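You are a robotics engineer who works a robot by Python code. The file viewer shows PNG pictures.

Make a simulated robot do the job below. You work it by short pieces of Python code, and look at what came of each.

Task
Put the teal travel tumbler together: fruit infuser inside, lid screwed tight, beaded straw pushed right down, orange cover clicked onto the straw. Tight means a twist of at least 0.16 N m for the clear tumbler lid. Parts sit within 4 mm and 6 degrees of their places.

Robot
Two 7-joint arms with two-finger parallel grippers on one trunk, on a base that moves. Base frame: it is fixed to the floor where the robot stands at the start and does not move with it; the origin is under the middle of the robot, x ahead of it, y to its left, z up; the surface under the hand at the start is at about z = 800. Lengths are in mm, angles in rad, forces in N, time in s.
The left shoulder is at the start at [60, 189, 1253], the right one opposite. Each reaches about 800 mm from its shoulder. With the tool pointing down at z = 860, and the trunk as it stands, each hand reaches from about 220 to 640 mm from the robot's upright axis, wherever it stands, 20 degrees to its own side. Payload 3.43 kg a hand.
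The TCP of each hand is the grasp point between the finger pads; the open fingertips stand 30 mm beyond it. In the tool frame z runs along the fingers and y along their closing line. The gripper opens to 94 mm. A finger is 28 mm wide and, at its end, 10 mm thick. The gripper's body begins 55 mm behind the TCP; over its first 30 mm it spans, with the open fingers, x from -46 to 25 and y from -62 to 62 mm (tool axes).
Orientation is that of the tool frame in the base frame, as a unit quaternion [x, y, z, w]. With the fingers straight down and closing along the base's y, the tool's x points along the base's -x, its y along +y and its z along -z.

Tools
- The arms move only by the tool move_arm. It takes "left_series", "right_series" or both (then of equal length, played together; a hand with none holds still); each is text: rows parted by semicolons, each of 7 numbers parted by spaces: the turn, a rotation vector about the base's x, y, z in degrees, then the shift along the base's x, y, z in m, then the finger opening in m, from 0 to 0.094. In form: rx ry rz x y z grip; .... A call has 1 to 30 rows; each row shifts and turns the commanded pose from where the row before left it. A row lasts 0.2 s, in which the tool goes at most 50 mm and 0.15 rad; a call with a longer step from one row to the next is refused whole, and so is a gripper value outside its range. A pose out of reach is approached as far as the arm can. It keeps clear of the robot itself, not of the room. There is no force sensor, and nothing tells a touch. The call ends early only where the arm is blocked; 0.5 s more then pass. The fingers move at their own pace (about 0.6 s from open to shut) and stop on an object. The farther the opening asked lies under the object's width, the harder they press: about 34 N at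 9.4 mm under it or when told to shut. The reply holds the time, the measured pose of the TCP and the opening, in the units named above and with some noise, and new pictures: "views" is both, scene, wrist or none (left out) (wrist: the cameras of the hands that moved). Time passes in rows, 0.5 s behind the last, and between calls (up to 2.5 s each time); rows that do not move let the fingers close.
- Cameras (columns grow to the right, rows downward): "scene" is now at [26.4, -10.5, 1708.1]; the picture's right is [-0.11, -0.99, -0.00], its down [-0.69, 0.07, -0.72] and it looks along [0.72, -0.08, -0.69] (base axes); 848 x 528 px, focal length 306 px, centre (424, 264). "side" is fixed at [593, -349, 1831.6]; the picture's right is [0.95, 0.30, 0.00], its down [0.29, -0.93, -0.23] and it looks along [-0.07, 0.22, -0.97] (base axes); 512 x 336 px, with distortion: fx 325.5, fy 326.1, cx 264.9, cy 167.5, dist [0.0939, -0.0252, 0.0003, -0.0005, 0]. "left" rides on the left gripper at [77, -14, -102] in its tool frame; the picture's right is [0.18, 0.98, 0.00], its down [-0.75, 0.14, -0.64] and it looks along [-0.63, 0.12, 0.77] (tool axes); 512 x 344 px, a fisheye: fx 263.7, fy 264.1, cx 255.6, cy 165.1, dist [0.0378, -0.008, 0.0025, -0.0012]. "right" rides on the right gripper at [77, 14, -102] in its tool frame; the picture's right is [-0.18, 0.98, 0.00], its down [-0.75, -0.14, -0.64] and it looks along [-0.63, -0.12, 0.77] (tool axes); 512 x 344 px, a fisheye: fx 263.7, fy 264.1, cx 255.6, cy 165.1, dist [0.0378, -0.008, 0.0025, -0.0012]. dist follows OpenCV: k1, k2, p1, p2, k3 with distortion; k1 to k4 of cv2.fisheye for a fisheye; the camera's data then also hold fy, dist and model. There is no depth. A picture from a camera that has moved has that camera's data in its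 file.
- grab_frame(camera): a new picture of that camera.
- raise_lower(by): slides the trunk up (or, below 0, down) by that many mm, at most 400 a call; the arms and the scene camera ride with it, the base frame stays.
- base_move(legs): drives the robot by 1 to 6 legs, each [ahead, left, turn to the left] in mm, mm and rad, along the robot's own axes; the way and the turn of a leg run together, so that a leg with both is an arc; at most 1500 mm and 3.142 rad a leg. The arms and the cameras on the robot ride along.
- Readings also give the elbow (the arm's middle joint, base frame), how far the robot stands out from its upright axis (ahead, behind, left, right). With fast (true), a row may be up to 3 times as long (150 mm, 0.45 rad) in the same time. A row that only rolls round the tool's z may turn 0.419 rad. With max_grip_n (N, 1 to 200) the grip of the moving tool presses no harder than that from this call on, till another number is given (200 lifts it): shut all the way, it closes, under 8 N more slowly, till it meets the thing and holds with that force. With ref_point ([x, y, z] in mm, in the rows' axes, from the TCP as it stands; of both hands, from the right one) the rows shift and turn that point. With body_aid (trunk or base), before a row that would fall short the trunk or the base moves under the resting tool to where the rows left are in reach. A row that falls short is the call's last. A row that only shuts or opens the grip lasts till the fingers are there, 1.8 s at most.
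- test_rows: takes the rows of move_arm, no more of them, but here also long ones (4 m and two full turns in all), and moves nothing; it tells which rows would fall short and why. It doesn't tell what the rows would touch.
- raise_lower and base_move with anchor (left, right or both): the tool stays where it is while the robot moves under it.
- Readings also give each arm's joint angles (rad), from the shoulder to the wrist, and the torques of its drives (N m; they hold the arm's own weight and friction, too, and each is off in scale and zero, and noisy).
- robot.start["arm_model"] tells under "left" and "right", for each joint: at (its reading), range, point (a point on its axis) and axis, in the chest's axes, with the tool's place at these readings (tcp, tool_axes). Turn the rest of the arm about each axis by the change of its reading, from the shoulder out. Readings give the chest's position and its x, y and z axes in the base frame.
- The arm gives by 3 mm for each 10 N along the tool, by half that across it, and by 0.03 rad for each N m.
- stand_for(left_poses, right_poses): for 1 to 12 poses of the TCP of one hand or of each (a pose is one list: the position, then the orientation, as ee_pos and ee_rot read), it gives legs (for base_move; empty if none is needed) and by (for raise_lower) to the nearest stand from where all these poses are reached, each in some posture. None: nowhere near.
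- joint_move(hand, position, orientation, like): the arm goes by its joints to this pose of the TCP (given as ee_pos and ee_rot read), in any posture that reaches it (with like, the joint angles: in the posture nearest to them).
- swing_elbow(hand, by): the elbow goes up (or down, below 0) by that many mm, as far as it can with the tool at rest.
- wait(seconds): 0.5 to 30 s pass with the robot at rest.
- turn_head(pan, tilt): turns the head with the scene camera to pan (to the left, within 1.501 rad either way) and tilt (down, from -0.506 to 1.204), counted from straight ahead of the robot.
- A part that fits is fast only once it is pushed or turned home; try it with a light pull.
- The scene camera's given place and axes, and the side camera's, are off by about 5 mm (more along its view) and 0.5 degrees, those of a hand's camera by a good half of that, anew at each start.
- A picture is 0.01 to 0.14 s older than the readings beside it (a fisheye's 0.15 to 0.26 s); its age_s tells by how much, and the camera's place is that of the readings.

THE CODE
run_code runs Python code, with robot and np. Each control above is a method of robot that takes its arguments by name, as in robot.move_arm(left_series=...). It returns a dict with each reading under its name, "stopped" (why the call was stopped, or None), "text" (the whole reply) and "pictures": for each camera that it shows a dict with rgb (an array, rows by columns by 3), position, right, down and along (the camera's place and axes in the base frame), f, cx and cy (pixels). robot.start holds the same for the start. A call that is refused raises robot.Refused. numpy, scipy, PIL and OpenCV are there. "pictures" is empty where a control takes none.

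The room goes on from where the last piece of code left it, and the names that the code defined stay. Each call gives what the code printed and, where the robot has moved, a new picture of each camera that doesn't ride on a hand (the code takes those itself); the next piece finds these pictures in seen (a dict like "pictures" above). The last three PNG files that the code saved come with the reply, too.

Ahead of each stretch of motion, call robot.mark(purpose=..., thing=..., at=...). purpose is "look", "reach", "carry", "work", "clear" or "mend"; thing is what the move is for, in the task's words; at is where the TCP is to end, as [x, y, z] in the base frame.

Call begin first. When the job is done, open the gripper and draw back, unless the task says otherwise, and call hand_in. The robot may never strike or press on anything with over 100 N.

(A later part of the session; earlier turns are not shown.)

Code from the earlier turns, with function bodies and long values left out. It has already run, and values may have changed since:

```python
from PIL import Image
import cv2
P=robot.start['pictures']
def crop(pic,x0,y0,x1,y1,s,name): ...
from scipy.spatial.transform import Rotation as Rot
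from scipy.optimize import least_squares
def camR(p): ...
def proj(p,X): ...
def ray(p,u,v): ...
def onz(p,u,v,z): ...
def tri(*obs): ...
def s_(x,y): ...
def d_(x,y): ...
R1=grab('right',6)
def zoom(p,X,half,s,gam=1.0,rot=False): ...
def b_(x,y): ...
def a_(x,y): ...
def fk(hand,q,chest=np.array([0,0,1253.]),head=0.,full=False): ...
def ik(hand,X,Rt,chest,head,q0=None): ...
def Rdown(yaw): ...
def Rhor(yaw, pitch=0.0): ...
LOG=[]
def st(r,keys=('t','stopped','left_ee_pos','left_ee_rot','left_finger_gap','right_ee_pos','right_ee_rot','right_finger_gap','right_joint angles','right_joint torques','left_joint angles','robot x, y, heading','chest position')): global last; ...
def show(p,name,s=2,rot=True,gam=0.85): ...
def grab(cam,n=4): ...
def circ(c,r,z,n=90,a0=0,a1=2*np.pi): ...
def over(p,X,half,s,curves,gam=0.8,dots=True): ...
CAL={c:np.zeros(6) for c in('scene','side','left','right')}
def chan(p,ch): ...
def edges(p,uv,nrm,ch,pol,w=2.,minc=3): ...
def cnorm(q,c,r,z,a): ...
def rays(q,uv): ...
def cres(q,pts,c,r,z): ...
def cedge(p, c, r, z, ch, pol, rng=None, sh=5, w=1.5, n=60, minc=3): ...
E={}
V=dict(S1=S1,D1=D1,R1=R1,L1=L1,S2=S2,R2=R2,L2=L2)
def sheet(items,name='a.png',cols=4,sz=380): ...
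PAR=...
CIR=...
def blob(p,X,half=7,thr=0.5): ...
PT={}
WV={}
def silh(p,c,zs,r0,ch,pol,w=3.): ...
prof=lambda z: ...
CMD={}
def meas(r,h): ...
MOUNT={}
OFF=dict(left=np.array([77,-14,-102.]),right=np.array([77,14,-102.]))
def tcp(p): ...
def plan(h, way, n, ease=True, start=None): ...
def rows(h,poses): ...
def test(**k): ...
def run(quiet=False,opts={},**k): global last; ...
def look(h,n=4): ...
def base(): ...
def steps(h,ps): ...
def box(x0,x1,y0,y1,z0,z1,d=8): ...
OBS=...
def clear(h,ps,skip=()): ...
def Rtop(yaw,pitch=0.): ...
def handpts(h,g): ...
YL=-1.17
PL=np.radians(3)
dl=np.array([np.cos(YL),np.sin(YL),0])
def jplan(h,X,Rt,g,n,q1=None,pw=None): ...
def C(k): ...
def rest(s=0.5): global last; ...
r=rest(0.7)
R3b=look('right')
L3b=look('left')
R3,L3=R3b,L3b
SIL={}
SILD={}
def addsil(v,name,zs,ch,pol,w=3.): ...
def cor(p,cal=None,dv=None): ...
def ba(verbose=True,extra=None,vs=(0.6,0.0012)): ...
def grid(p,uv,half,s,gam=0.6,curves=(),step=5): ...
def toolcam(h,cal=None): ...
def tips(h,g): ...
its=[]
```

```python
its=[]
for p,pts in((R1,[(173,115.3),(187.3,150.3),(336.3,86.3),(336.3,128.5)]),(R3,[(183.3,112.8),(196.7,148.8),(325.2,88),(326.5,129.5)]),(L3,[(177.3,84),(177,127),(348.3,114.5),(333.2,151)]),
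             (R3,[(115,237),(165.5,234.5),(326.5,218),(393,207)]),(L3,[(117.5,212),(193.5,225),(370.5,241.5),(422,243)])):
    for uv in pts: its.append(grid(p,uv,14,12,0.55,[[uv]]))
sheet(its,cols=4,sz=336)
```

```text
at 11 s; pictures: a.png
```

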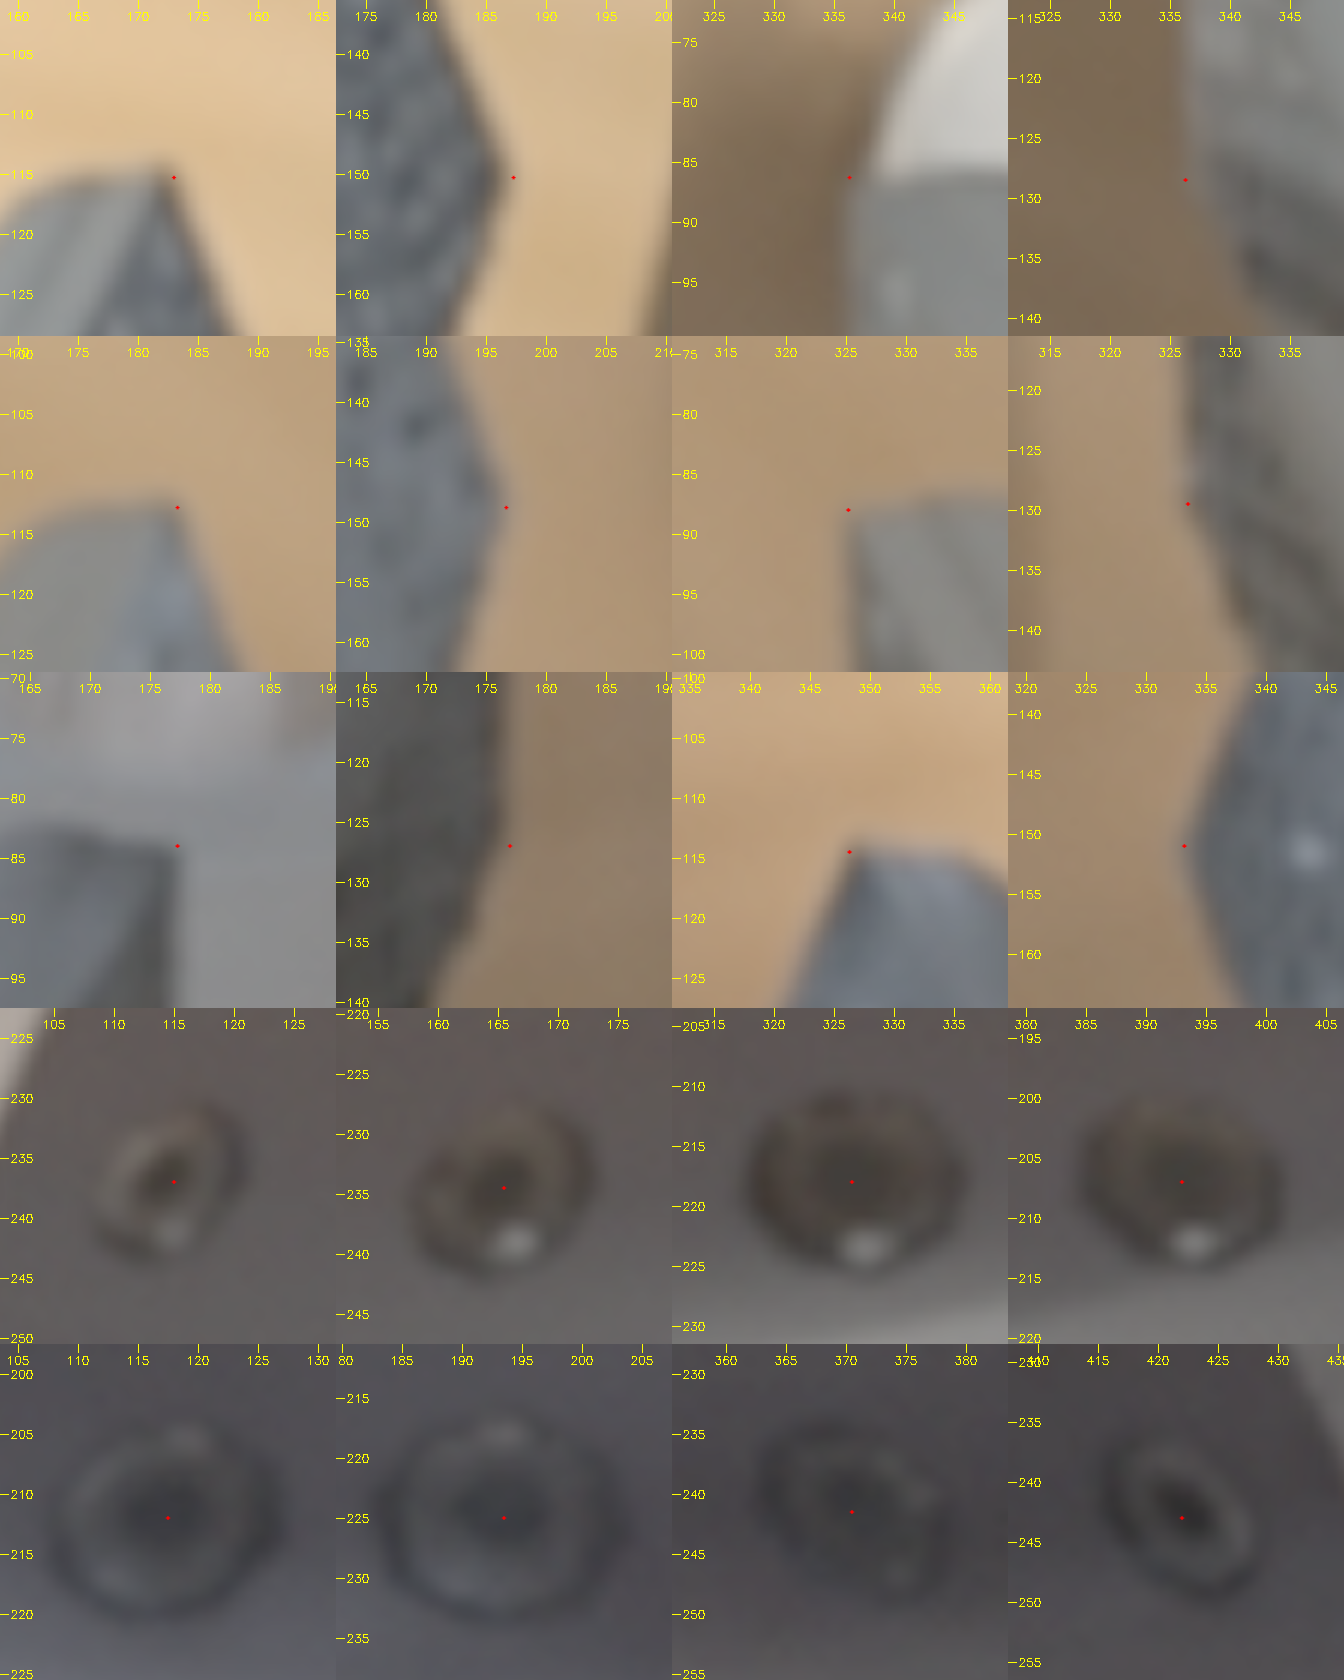

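```python
FO=[('right',94,[(173.2,114.5),(187.4,150.3),(336.0,86.8),(336.4,128.3)]),('right',80.4,[(183.3,112.3),(197.2,148.8),(325.0,87.8),(326.5,129.3)]),('left',94,[(177.4,84),(177.1,126.8),(348.4,113.8),(332.8,151)])]
SO=[('right',[(114.4,236.6),(165.2,234.1),(326.7,217.4),(393,206.8)]),('left',[(117.3,211.7),(193.2,224.9),(370.5,241.0),(421.9,242.6)])]
PAR.update(f_c=0.,f_w=14.,f_z=30.,s_x=15.,s_z=-60.,s_y1=50.,s_y2=28.)
def extra(pr,cal,rep=False):
    out=[np.array([pr['f_c']/.6,(pr['f_w']-14)/.5,(pr['f_z']-30)/.6])]
    T={h:toolcam(h,cal) for h in('left','right')}
    for h,g,uv in FO:
        y=g/2+pr['f_c']; X=[[sx*pr['f_w'],sy*y,pr['f_z']] for sy in(-1,1) for sx in(1,-1)]
        d=(proj(T[h],X)-uv).ravel(); out.append(d/0.5)
        if rep: print('\nfing',h,d.round(1),end='')
    for h,uv in SO:
        X=[[pr['s_x'],y,pr['s_z']] for y in(-pr['s_y1'],-pr['s_y2'],pr['s_y2'],pr['s_y1'])]
        d=(proj(T[h],X)-uv).ravel(); out.append(d/0.5)
        if rep: print('\nscrew',h,d.round(1),end='')
    return np.concatenate(out)
ba(extra=extra)
```

```text
S1 cup_in 60 -0.04/0.17 | D1 cup_in 60 -0.00/0.13 | S2 cup_in 60 0.09/0.17 | R2 cup_in 39 0.04/0.15 | S1 knob 40 -0.10/0.17 | D1 knob 40 -0.07/0.21 | S2 knob 40 -0.05/0.16 | R2 knob 40 0.13/0.24 | S1 hole 20 -0.09/0.16 | D1 hole 20 0.18/0.26 | S2 hole 20 -0.06/0.14 | R2 hole 20 -0.16/0.24 | S1 flange 60 0.08/0.17 | D1 flange 60 0.01/0.12 | R1 flange 60 0.32/0.47 | S1 col_in 60 -0.12/0.20 | D1 col_in 60 -0.12/0.18 | R1 col_in 60 -0.24/0.36 | S1 stand 59 -0.01/0.23 | D1 stand 59 -0.20/0.33 | R1 stand 47 0.09/0.21 | L1 stand 55 0.09/0.29 | R3 flange 60 -0.11/0.25 | R3 col_in 60 0.13/0.25 | L3 cup_in 29 -0.02/0.25 | L3 knob 20 -0.00/0.14 | L3 hole 16 0.13/0.20 | L3 stand 30 -0.01/0.28 | L3 band 28 -0.07/0.25 | R1 band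 28 0.02/0.14 | R2 band 28 0.06/0.13 | L3 cupw 18 0.06/0.29 | R1 cupw 16 -0.13/0.19 | S1 cover [ 0.23 -0.36] | S1 bead [ 0.25 -0.78] | D1 cover [0.06 0.03] | D1 bead [-0.24 -0.43] | R1 cover [ 0.12 -0.25] | R1 bead [-0.11  0.15] | L3 bead [0.11 0.52] | 
fing right [-0.2 -0.2  0.3  0.1  0.4  0.2  0.6 -0.5]
fing right [ 0.1 -0.2  0.2 -0.1 -0.3  0.7 -0.2 -0.1]
fing left [ 0.4  0.  -0.3  0.4  0.2 -0.6 -0.2 -0.1]
screw right [-0.1  0.3 -0.2  0.4 -0.2 -0.   0.1 -0.6]
screw left [-0.1  0.5  0.  -0.1  0.   0.  -0.3 -0.4]
cup_x 700.8(0.5); cup_y 1.6(0.6); lid_x 867.3(0.8); lid_y -115.6(0.6); inf_x 604.3(0.7); inf_y -399.9(0.5); stand_x 457.3(0.7); stand_y -254.2(0.5); cup_in_r 39.8(0.1); cup_in_z 969.6(0.7); knob_r 23.4(0.2); knob_z 848.3(0.8); hole_r 6.2(0.1); flange_r 43.8(0.1); flange_z 882.7(0.9); col_in_r 25.4(0.1); col_in_z 896.3(0.9); stand_r 49.8(0.2); stand_z 808.7(0.8); cover_x 562.5(1.5); cover_y -484.7(1.0); cover_z 810.1(2.5); bead_x 438.7(0.8); bead_y -248.6(0.8); bead_z 1017.7(1.0); band_r 44.1(0.3); band_z 949.9(0.7); cupw_r 42.7(0.1); f_c 0.8(0.3); f_w 13.7(0.1); f_z 29.4(0.5); s_x 24.2(0.6); s_z -64.5(0.7); s_y1 39.6(0.5); s_y2 21.7(0.3)
scene [ 0.  -5.4  7.1] [0.09 0.32 0.15] sd [2.  1.9 1.8]
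side [ 2.7 -1.8  1.6] [-0.2   0.27  0.14] sd [2.5 2.8 1.7]
left [-3.3  1.6  5. ] [ 0.03 -0.25  0.17] sd [0.2 0.4 0.9]
right [-0.6  1.2 -2.5] [-0.39  0.24 -0.06] sd [0.2 0.4 0.9]
{'S1': [0.0, -0.0, 0.1], 'R1': [0.5, -0.1, 0.3], 'L1': [-0.0, -0.2, 0.1], 'S2': [0.1, 0.1, -0.0], 'R2': [0.8, 0.1, -0.4], 'L2': [0.0, 0.0, -0.0], 'R3': [-0.4, -0.3, -0.1], 'L3': [-1.0, 0.4, 0.1]}
at 11 s; pictures: none, as the robot has not moved
```

```python
def rebase(h,p,rot=True):
    X=p['tcp']+p.get('dv',np.zeros(6))[:3]; CMD[h][0]=X.copy()
    if rot: CMD[h][1]=Rot.from_matrix(np.array([p['Rt'],meas(last,h)[1]])).mean().as_matrix()
def hold(h,n=1,g=None,start=None):
    s=start or CMD[h]; return [(s[0],s[1],s[2] if g is None else g)]*n
rebase('left',L3); rebase('right',R3)
OBS.update(cup=(PAR['cup_x'],PAR['cup_y'],43.5,970),inf=(PAR['inf_x'],PAR['inf_y'],29,897),straw=(438.7,-248.6,9,1052),lid=(867.3,-115.6,51,849),cover=(562.5,-484.7,11,822))
cupX=np.array([PAR['cup_x'],PAR['cup_y'],927.])
pl=plan('left',[(cupX-dl*80,Rtop(YL,PL),94),(cupX-dl*11,Rtop(YL,PL),94)],9)
pr=plan('right',[((PAR['inf_x'],PAR['inf_y'],945),Rdown(0.39),76),((PAR['inf_x'],PAR['inf_y'],915.5),Rdown(0.39),72)],9)
pl+=hold('left',start=pl[-1]); pr+=hold('right',start=pr[-1])
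clear('left',pl); clear('right',pr)
t_=robot.test_rows(left_series=rows('left',pl),right_series=rows('right',pr))['text']; print(t_)
if 'every row is in reach' in t_:
    robot.mark(purpose='reach',thing='teal travel tumbler (left hand) and fruit infuser (right hand)',at=[float(v) for v in pr[-1][0].round()])
    r=run(left=pl,right=pr)
    R4=look('right'); L4=look('left'); show(R4,'a.png'); show(L4,'b.png')
```

```text
left clearance {'cup': (2.0, 6), 'straw': (292.1, 10), 'lid': (127.7, 9), 'inf': (336.8, 9), 'cover': (454.1, 9), 'table': (80.3, 0), 'wall': (230.8, 10)}
right clearance {'cup': (291.5, 10), 'straw': (138.2, 0), 'lid': (296.7, 10), 'inf': (7.1, 10), 'cover': (79.6, 10), 'table': (84.5, 9), 'wall': (94.5, 10)}
every row is in reach
t 13.7 stopped None chest z 1291.7
left cmd [696.5  11.7 927. ] err [-1.9  0.7  0.9] rot err [ 0.27  0.04 -0.23] gap 94.0 
  q [-0.658, 1.71, 0.293, 0.714, -0.972, -1.264, -2.796] tq [-0.04, -15.39, -8.27, -4.07, 0.41, -0.99, -0.14]
right cmd [ 604.3 -399.9  915.5] err [-1.  -1.8  0.6] rot err [-0.11 -0.02 -0.09] gap 72.3 
  q [1.351, 1.134, 0.241, 1.354, 0.0, 0.407, -1.346] tq [0.48, -16.08, -8.63, -2.35, -0.16, -0.08, -0.21]
right cam-tcp [ 602.3 -399.8  915.1] minus cmd [-2.   0.1 -0.4] rot [-0.16 -0.03 -0.18]
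left cam-tcp [697.5  12.2 928.3] minus cmd [1.1 0.5 1.3] rot [ 0.27 -0.08 -0.22]
at 14 s; pictures: scene, side, a.png, b.png
```

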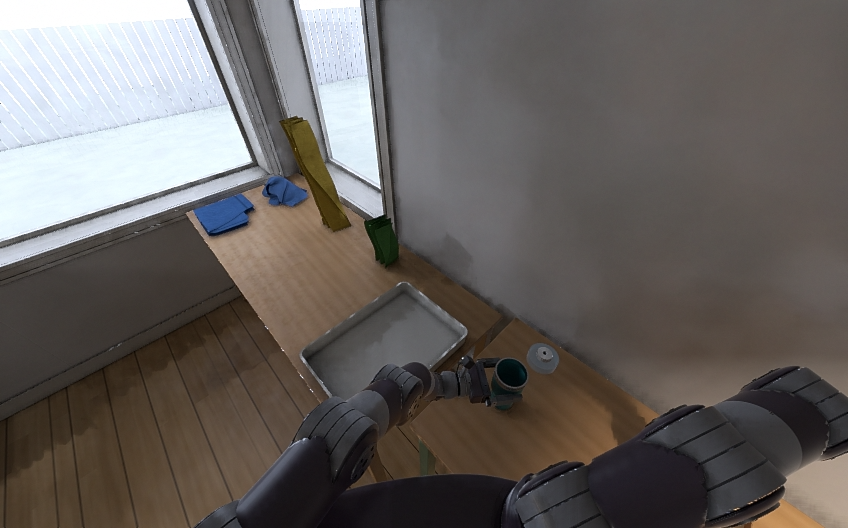

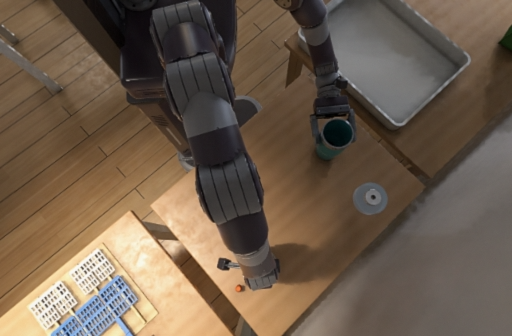

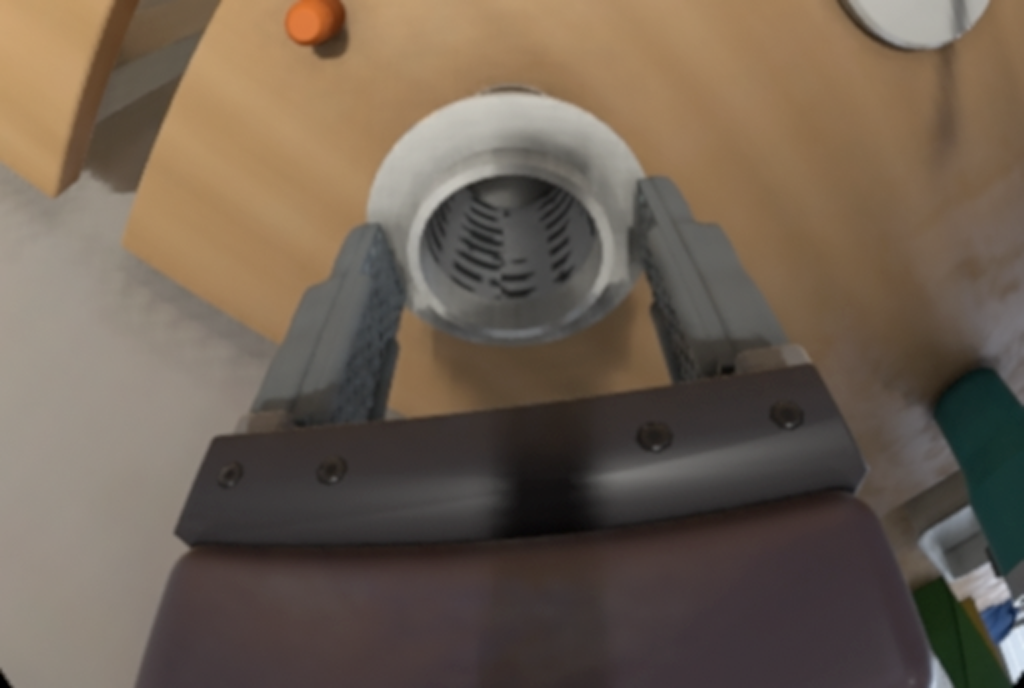

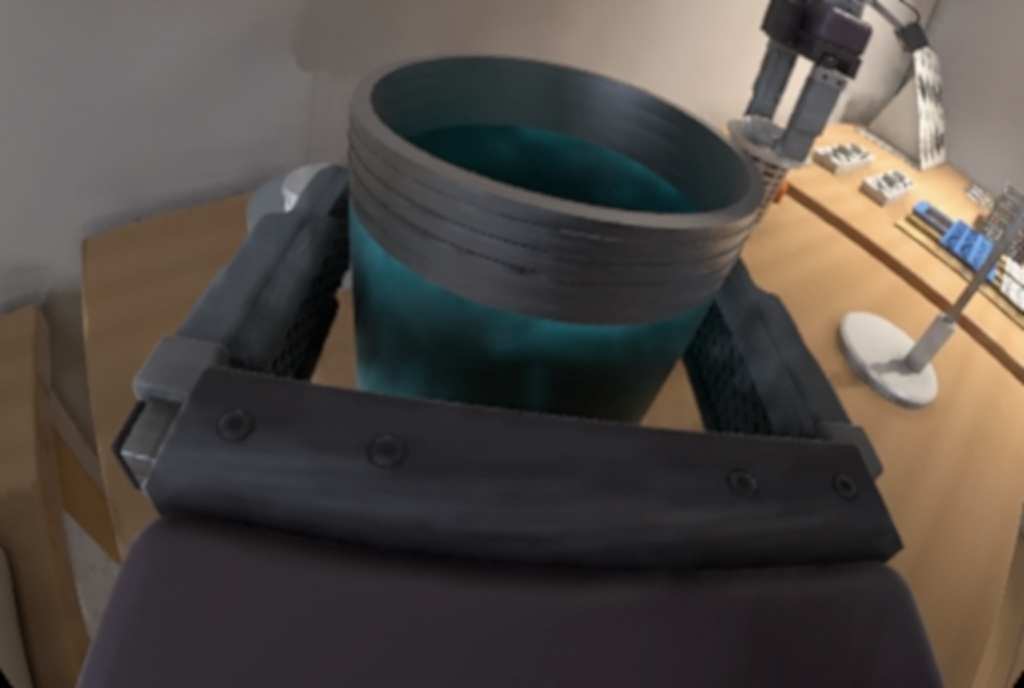

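```python
V.update(R4=R4,L4=L4)
E['R4','flange']=cedge(R4,*C('flange'),'B',-1,rng=(-65,65),n=30)
E['R4','col_in']=cedge(R4,*C('col_in'),'L',1,rng=(-120,120),n=40)
E['L4','cup_in']=cedge(L4,*C('cup_in'),'L',1,rng=(-110,110),w=2,n=40,sh=6)
E['L4','band']=cedge(L4,*C('band'),'GR',1,rng=(-55,55),n=30,sh=6,w=2)
PAR['cup_out_r']=44.; CIR['cup_out']=('cup','cup_out_r','cup_in_z')
E['L4','cup_out']=cedge(L4,*C('cup_out'),'L',1,rng=(110,250),n=30,sh=6,w=2)
E['L4','stand']=cedge(L4,*C('stand'),'B',-1,rng=(90,270),n=30,sh=3)
PT['R4','cover']=blob(R4,(PAR['cover_x'],PAR['cover_y'],PAR['cover_z']),12) if False else None; PT.pop(('R4','cover'))
addsil('L4','cupw',np.arange(893,915,3),'GR',-1)
ba(extra=extra)
def intool(p,X): return p['Rt'].T@(np.array(X)-p['tcp']-p.get('dv',np.zeros(6))[:3])
print('cup in left tool',intool(L4,(PAR['cup_x'],PAR['cup_y'],927)),'collar in right tool',intool(R4,(PAR['inf_x'],PAR['inf_y'],PAR['col_in_z'])))
its=[over(cor(L4),(700,1,950),125,4,[E['L4','cup_in'],E['L4','band'],circ(*C('cup_in'),30),circ(*C('band'),30),SIL['L4','cupw'],E['L4','cup_out']]),
 over(cor(R4),(604,-400,885),80,6,[E['R4','flange'],E['R4','col_in'],circ(*C('flange'),30),circ(*C('col_in'),20),circ(C('col_in')[0],28.5,PAR['flange_z'],30),circ(C('col_in')[0],28.5,PAR['col_in_z'],30)])]
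sheet(its,cols=2,sz=800)
```

```text
S1 cup_in 60 -0.09/0.19 | D1 cup_in 60 -0.05/0.13 | S2 cup_in 60 0.03/0.16 | R2 cup_in 39 -0.04/0.18 | S1 knob 40 -0.10/0.17 | D1 knob 40 -0.08/0.23 | S2 knob 40 -0.04/0.15 | R2 knob 40 0.11/0.22 | S1 hole 20 -0.09/0.16 | D1 hole 20 0.18/0.26 | S2 hole 20 -0.06/0.14 | R2 hole 20 -0.16/0.24 | S1 flange 60 0.11/0.21 | D1 flange 60 0.04/0.14 | R1 flange 60 0.38/0.56 | S1 col_in 60 -0.19/0.28 | D1 col_in 60 -0.17/0.26 | R1 col_in 60 -0.34/0.50 | S1 stand 59 0.03/0.26 | D1 stand 59 -0.15/0.30 | R1 stand 47 0.14/0.26 | L1 stand 55 0.10/0.31 | R3 flange 60 0.03/0.24 | R3 col_in 60 -0.07/0.13 | L3 cup_in 29 -0.05/0.28 | L3 knob 20 0.00/0.14 | L3 hole 16 0.14/0.21 | L3 stand 30 0.03/0.33 | L3 band 28 0.01/0.22 | R1 band 28 0.05/0.18 | R2 band 28 0.17/0.31 | R4 flange 30 -0.11/0.37 | R4 col_in 40 0.17/0.28 | L4 cup_in 40 0.00/0.27 | L4 band 30 -0.05/0.28 | L4 cup_out 27 0.03/0.42 | L4 stand 28 -0.06/0.21 | L3 cupw 18 0.00/0.26 | R1 cupw 16 -0.20/0.29 | L4 cupw 12 0.05/0.17 | S1 cover [ 0.23 -0.34] | S1 bead [ 0.26 -0.79] | D1 cover [0.06 0.03] | D1 bead [-0.29 -0.44] | R1 cover [ 0.13 -0.25] | R1 bead [-0.07  0.11] | L3 bead [0.03 0.49] | 
fing right [-0.2 -0.2  0.3  0.1  0.4  0.2  0.6 -0.6]
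fing right [ 0.1 -0.2  0.3 -0.  -0.4  0.6 -0.2 -0.2]
fing left [ 0.4 -0.1 -0.4  0.3  0.2 -0.6 -0.3 -0.1]
screw right [-0.1  0.4 -0.2  0.4 -0.2 -0.1  0.1 -0.6]
screw left [-0.1  0.5  0.1 -0.1  0.1  0.  -0.4 -0.4]
cup_x 701.1(0.4); cup_y 1.3(0.5); lid_x 867.7(0.7); lid_y -115.9(0.5); inf_x 604.0(0.6); inf_y -400.2(0.4); stand_x 457.2(0.6); stand_y -254.3(0.4); cup_in_r 40.0(0.1); cup_in_z 969.9(0.6); knob_r 23.5(0.2); knob_z 848.3(0.7); hole_r 6.2(0.1); flange_r 43.7(0.1); flange_z 883.1(0.8); col_in_r 25.6(0.1); col_in_z 896.4(0.8); stand_r 49.7(0.1); stand_z 808.8(0.7); cover_x 562.2(1.4); cover_y -485.0(1.0); cover_z 810.2(2.4); bead_x 438.4(0.8); bead_y -248.8(0.7); bead_z 1018.2(0.9); band_r 43.6(0.2); band_z 949.8(0.6); cupw_r 42.9(0.1); f_c 0.9(0.3); f_w 13.7(0.1); f_z 29.0(0.5); s_x 24.0(0.5); s_z -64.9(0.7); s_y1 39.8(0.5); s_y2 21.8(0.3); cup_out_r 39.7(0.3)
scene [ 0.5 -5.8  6.4] [0.1  0.31 0.19] sd [1.9 1.9 1.8]
side [ 1.7 -1.3  0.8] [-0.17  0.33  0.2 ] sd [2.4 2.8 1.6]
left [-3.5  1.9  4.6] [ 0.02 -0.17  0.15] sd [0.2 0.4 0.8]
right [-0.5  1.5 -2.9] [-0.37  0.19 -0.03] sd [0.2 0.4 0.8]
{'S1': [-0.0, -0.1, 0.0], 'R1': [0.3, -0.2, 0.2], 'L1': [-0.2, -0.3, 0.1], 'S2': [0.1, 0.1, 0.0], 'R2': [0.8, 0.1, -0.5], 'L2': [-0.0, 0.0, -0.0], 'R3': [-0.7, -0.6, -0.2], 'L3': [-0.8, 0.4, 0.5], 'R4': [0.9, 0.4, 0.6], 'L4': [-0.5, 0.1, -0.8]}
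cup in left tool [ 0.16  0.49 11.66] collar in right tool [-0.46 -0.96 19.29]
at 14 s; pictures: a.png
```

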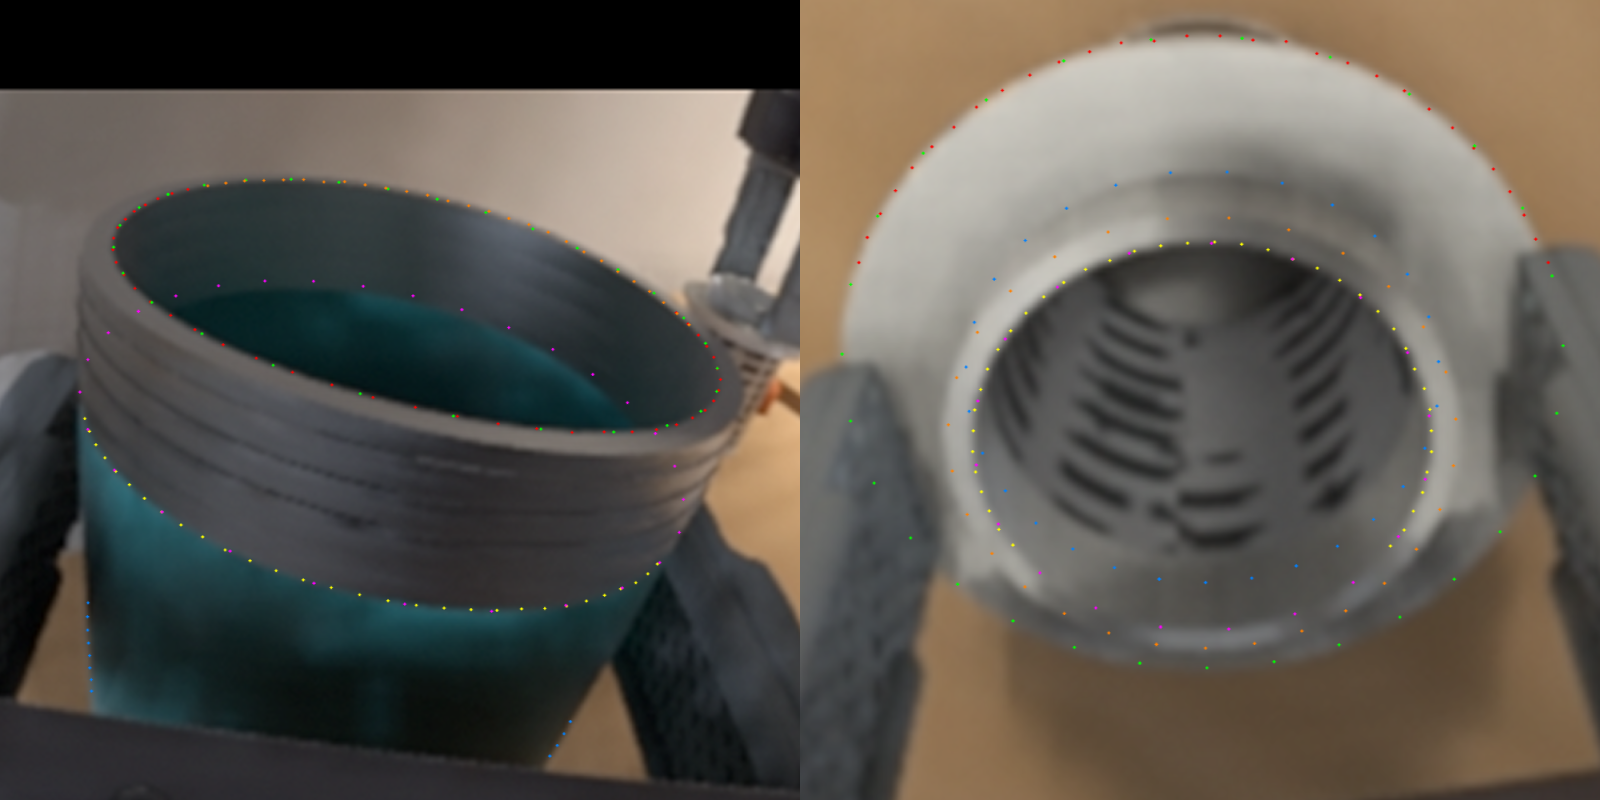

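```python
E.pop(('L4','cup_out')); PAR.pop('cup_out_r')
pl=[(CMD['left'][0]+CMD['left'][1]@[0,0.5,0],CMD['left'][1],0)]*7
pr=[(CMD['right'][0]+CMD['right'][1]@[-0.4,-0.9,0.5],CMD['right'][1],0)]*7
robot.mark(purpose='reach',thing='teal travel tumbler (left hand) and fruit infuser (right hand)',at=[float(v) for v in pr[-1][0].round()])
r=run(left=pl,right=pr,opts=dict(max_grip_n=25))
R5=look('right'); L5=look('left'); show(R5,'a.png'); show(L5,'b.png')
```

```text
t 15.2 stopped None chest z 1291.7
left cmd [696.   11.5 927. ] err [-2.3  0.9  0.1] rot err [ 0.31  0.1  -0.28] gap 88.8 
  q [-0.658, 1.707, 0.295, 0.717, -0.972, -1.264, -2.798] tq [0.15, -14.45, -8.27, -4.21, 0.39, -0.86, -0.07]
right cmd [ 605.  -400.6  915. ] err [-2.5 -2.2 -0.5] rot err [-0.25  0.07 -0.09] gap 56.7 
  q [1.349, 1.14, 0.241, 1.349, -0.01, 0.408, -1.333] tq [0.56, -15.38, -8.15, -2.54, -0.15, -0.21, -0.14]
right cam-tcp [ 603.9 -400.1  914.2] minus cmd [-1.1  0.5 -0.8] rot [-0.29  0.11 -0.05]
left cam-tcp [696.9  12.2 928.1] minus cmd [0.9 0.7 1.1] rot [ 0.37  0.01 -0.22]
at 15 s; pictures: scene, side, a.png, b.png
```

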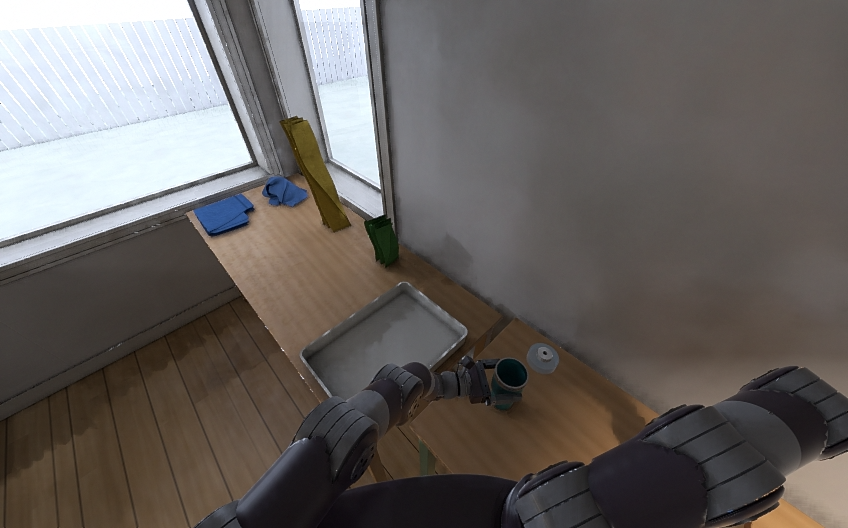

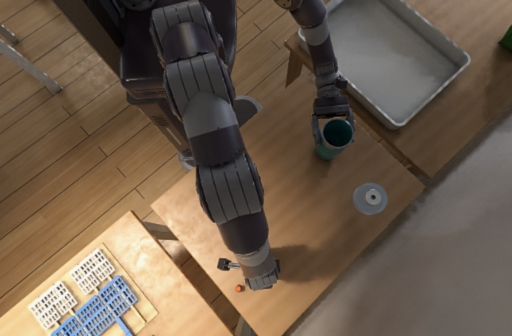

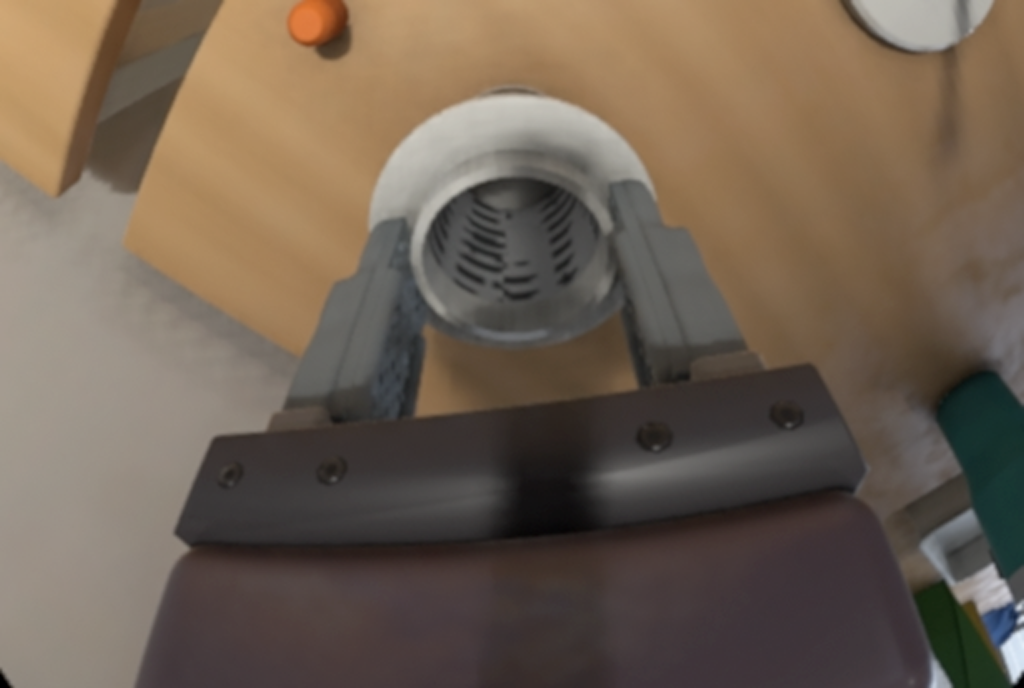

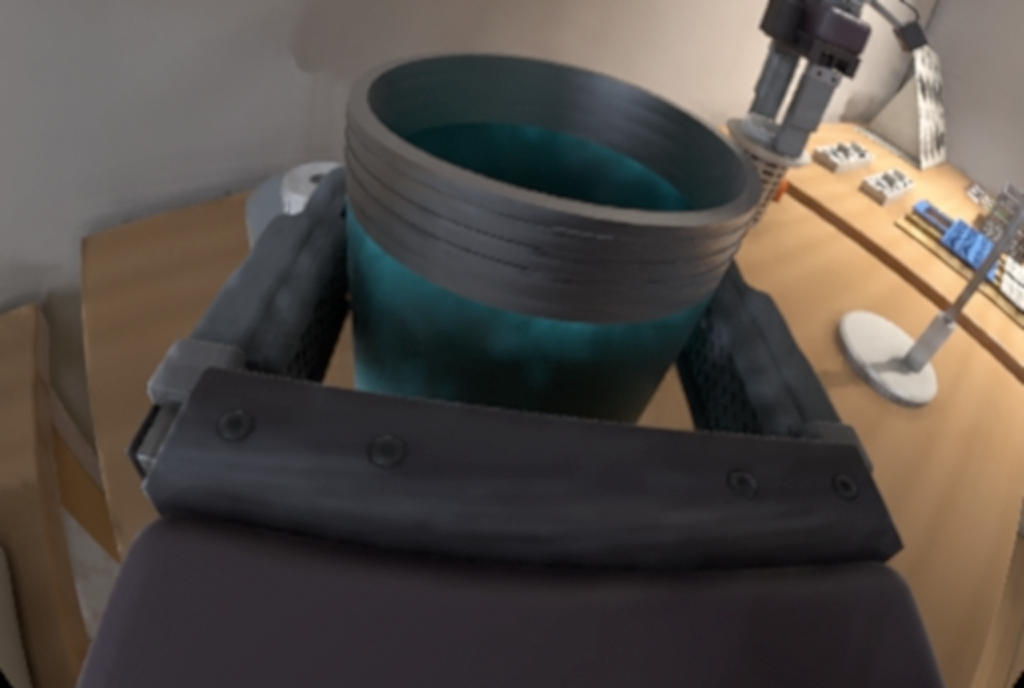

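```python
RD=Rdown(0.39); X0=CMD['right'][0].copy(); cx,cy=PAR['cup_x'],PAR['cup_y']
pr=plan('right',[(X0+[0,0,35],RD,0),((626,-310,1050),RD,0),((680,-90,1114),RD,0),((cx,cy,1108),RD,0)],20)
pr+=hold('right',start=pr[-1]); steps('right',pr); clear('right',pr,skip=('inf',))
print(np.array([p[0] for p in pr]).round().tolist())
t_=robot.test_rows(right_series=rows('right',pr))['text']; print(t_)
if 'every row is in reach' in t_:
    robot.mark(purpose='carry',thing='fruit infuser',at=[701,1,1003])
    r=run(right=pr); print(r['left_finger_gap'])
    R6=look('right'); L6=look('left'); show(R6,'a.png'); show(L6,'b.png')
```

```text
max step 32.7 0.000
right clearance {'cup': (108.0, 20), 'straw': (130.7, 7), 'lid': (263.5, 16), 'cover': (90.8, 0), 'table': (84.0, 0), 'wall': (93.5, 0)}
[[605.0, -401.0, 924.0], [605.0, -401.0, 940.0], [605.0, -399.0, 962.0], [608.0, -386.0, 987.0], [613.0, -366.0, 1010.0], [619.0, -341.0, 1031.0], [625.0, -316.0, 1047.0], [630.0, -293.0, 1059.0], [636.0, -269.0, 1070.0], [642.0, -243.0, 1081.0], [649.0, -215.0, 1091.0], [656.0, -187.0, 1100.0], [663.0, -159.0, 1106.0], [670.0, -130.0, 1111.0], [677.0, -102.0, 1114.0], [684.0, -75.0, 1114.0], [690.0, -47.0, 1113.0], [696.0, -23.0, 1111.0], [699.0, -7.0, 1109.0], [701.0, 1.0, 1108.0], [701.0, 1.0, 1108.0]]
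every row is in reach
t 19.6 stopped None chest z 1292.4
right cmd [ 701.1    1.3 1108. ] err [-1.5 -1.1  1.1] rot err [-0.07 -0.25 -0.09] gap 56.7 
  q [0.291, 0.414, 0.297, 1.929, -0.007, 0.497, -0.281] tq [1.17, -10.98, -7.8, -2.76, -0.09, -0.08, -0.17]
88.7
right cam-tcp [ 699.5    2.8 1108.9] minus cmd [-1.5  1.5  0.9] rot [-0.21 -0.26 -0.14]
left cam-tcp [696.9  12.2 928.1] minus cmd [0.9 0.7 1.1] rot [ 0.36  0.01 -0.21]
at 20 s; pictures: scene, side, a.png, b.png
```

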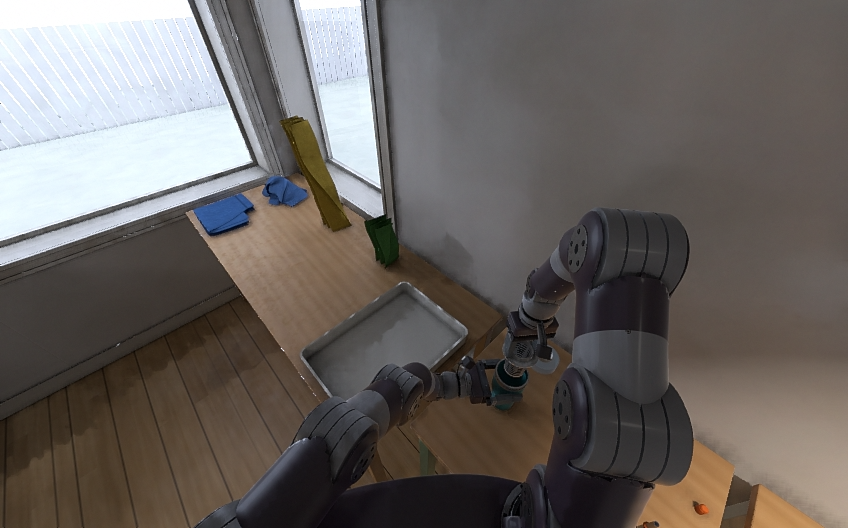

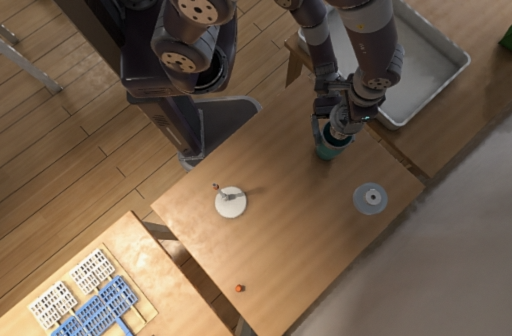

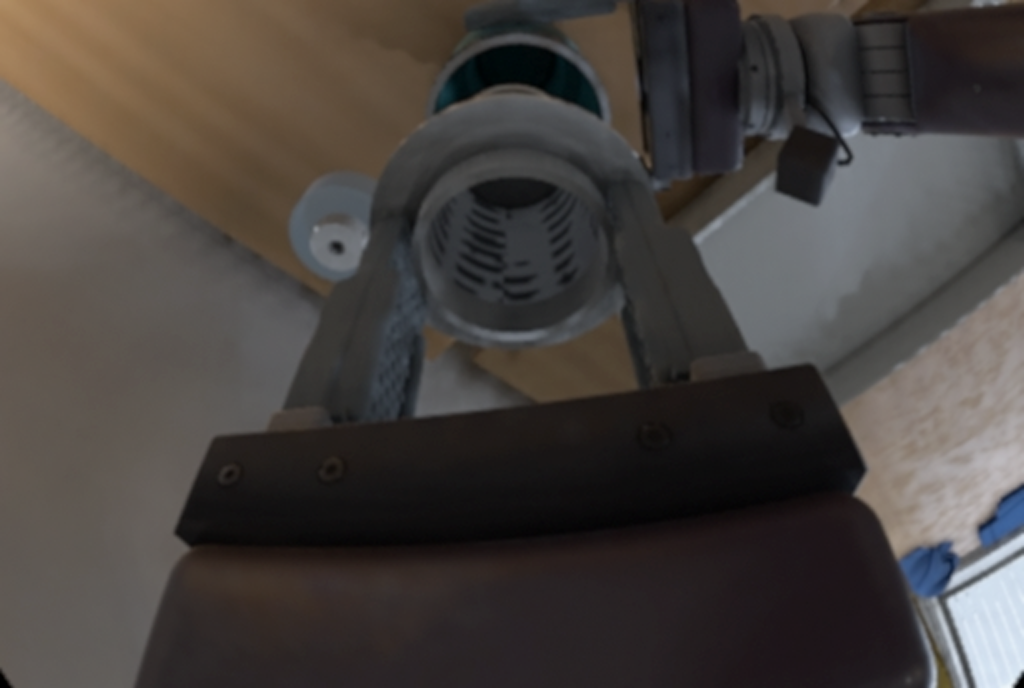

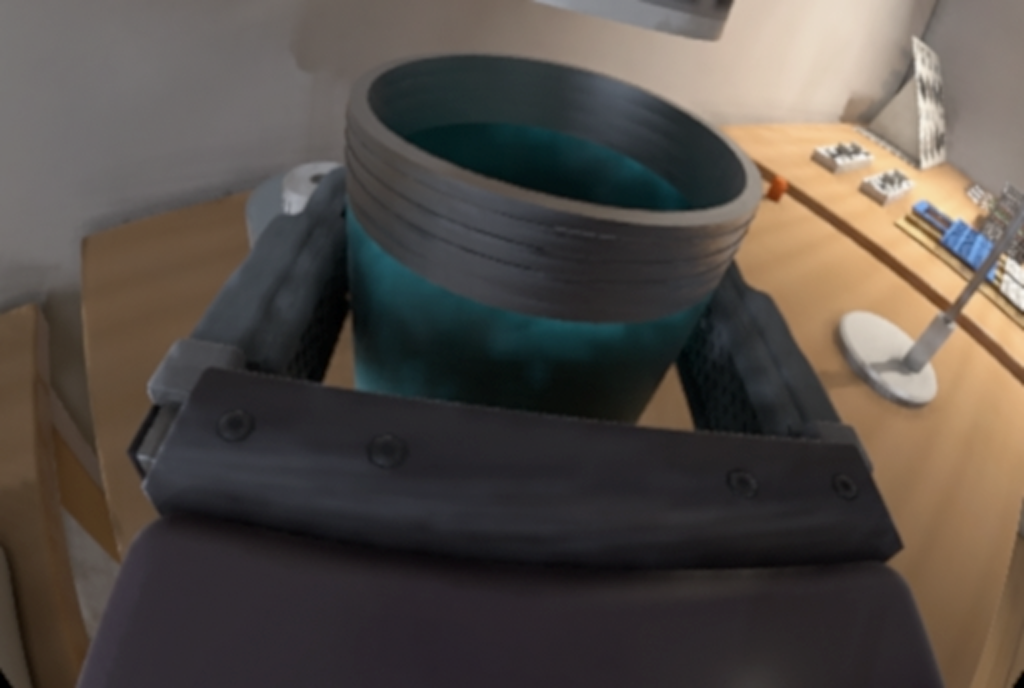

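```python
def fitc(p,e,r,z=None,c0=None,z0=None,q=None):
    q=q or cor(p)
    if z is None: f=lambda x:cres(q,e,x[:2],r,x[2]); x0=[*c0,z0]
    else: f=lambda x:cres(q,e,x[:2],r,z); x0=list(c0)
    s=least_squares(f,x0,loss='soft_l1',f_scale=.3); return s.x,float(np.median(np.abs(f(s.x)))*1.48)
e=cedge(R6,*C('cup_in'),'R',1,rng=(-75,75),n=40); print('R6 cup',fitc(R6,e,40,969.9,(cx,cy)))
e2=cedge(L6,*C('cup_in'),'L',1,rng=(-110,250),w=2,n=60,sh=6); L6['dv']=L4['dv']; print('L6 cup',fitc(L6,e2,40,None,(cx,cy),970))
V['R6']=R6; E['R6','hole']=cedge(R6,*C('hole'),'L',1,n=20,w=1); E['R6','knob']=cedge(R6,*C('knob'),'R',-1,rng=(170,290),n=20)
print('R6 hole',fitc(R6,E['R6','hole'],6.2,848.3,(867,-116)))
pr=plan('right',[((cx+1.2,cy-0.8,1013),RD,0)],7); pr+=hold('right',start=pr[-1])
r=run(right=pr); R7=look('right'); L7=look('left'); show(R7,'a.png'); show(L7,'b.png')
```

```text
R6 cup (array([701.17,   4.93]), 0.14530351884850673)
L6 cup (array([701.18,   1.37, 969.81]), 0.25612417186410885)
R6 hole (array([ 868.58, -112.48]), 0.09245973067535541)
t 21.3 stopped None chest z 1295.1
right cmd [ 702.3    0.5 1013. ] err [-1.1 -1.8  0. ] rot err [-0.07 -0.25 -0.09] gap 56.7 
  q [0.3, 0.668, 0.368, 1.85, -0.012, 0.251, -0.281] tq [0.55, -13.05, -7.54, -1.76, -0.18, -0.09, -0.13]
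right cam-tcp [ 700.6    1.4 1011.5] minus cmd [-1.6  0.9 -1.5] rot [-0.15 -0.2  -0.14]
left cam-tcp [695.7  12.5 927.9] minus cmd [-0.3  1.   0.9] rot [ 0.26  0.06 -0.17]
at 21 s; pictures: scene, side, a.png, b.png
```

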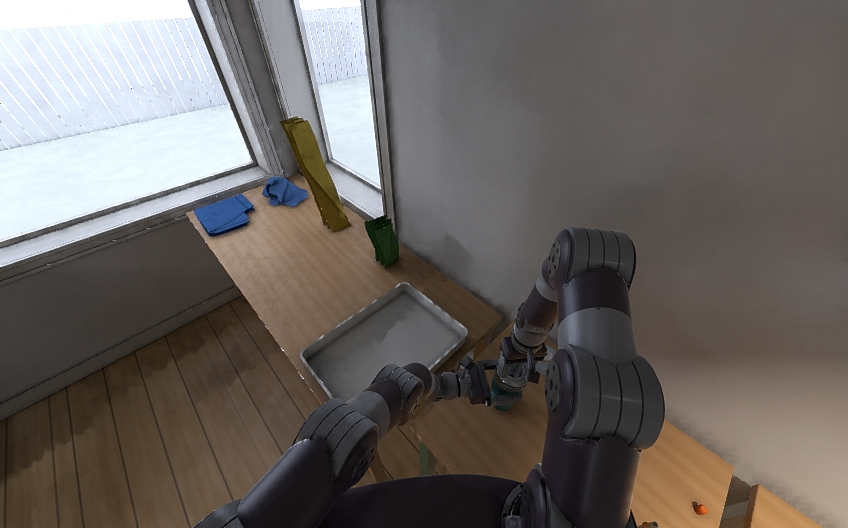

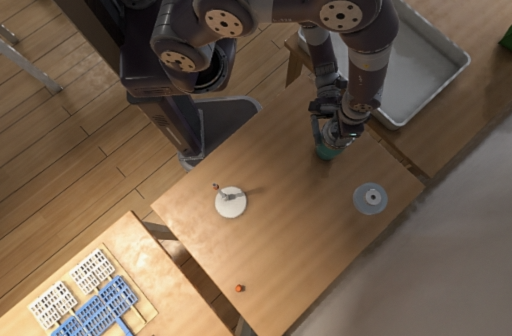

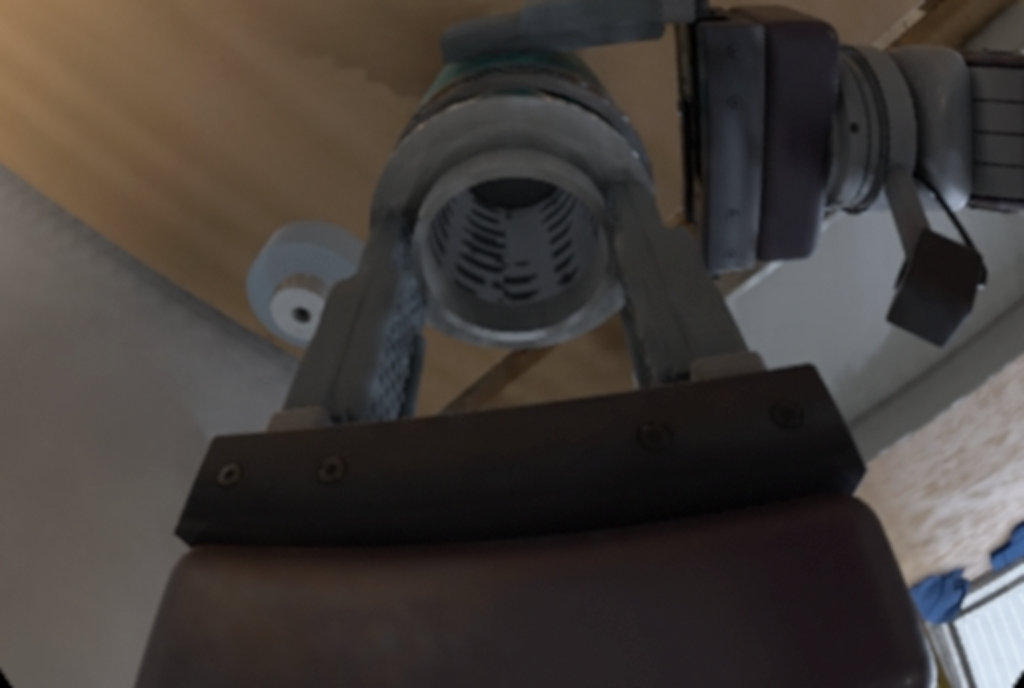

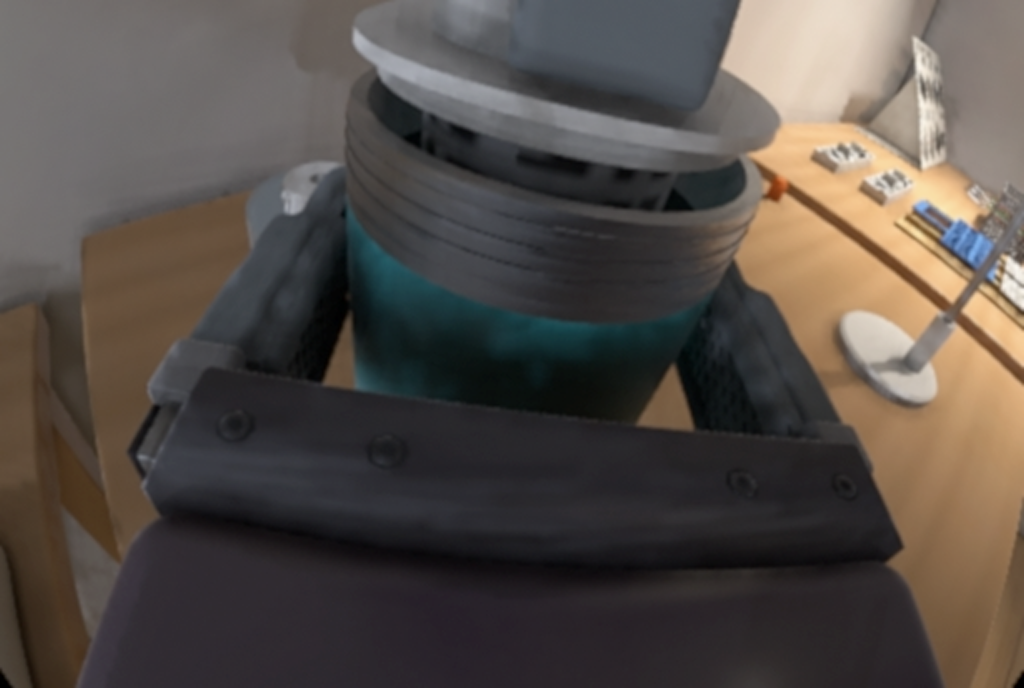

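```python
LREF=L6
def fixL(p):
    for k in('position','right','down','along','dv'): p[k]=LREF[k]
    return p
fixL(L7)
print('shift of the left picture',cv2.phaseCorrelate(L6['rgbf'][110:165,170:380].mean(2),L7['rgbf'][110:165,170:380].mean(2)))
c=(701.18,1.37)
im1=grid(cor(L7),(282,60),120,7,0.8,[circ(c,43.7,981,90),circ(c,40,969.8,90)],10)[330:1150]
Image.fromarray(im1).save('a.png')
im2=grid(cor(R7),(258,80),85,9,0.55,[circ(c,43.7,969.8,90),circ(c,43.7,950,90)],10)[200:1000]
Image.fromarray(im2).save('b.png')
```

```text
shift of the left picture ((-0.01096775295253849, 0.03631928211949287), 0.9742224483578293)
at 21 s; pictures: a.png, b.png
```

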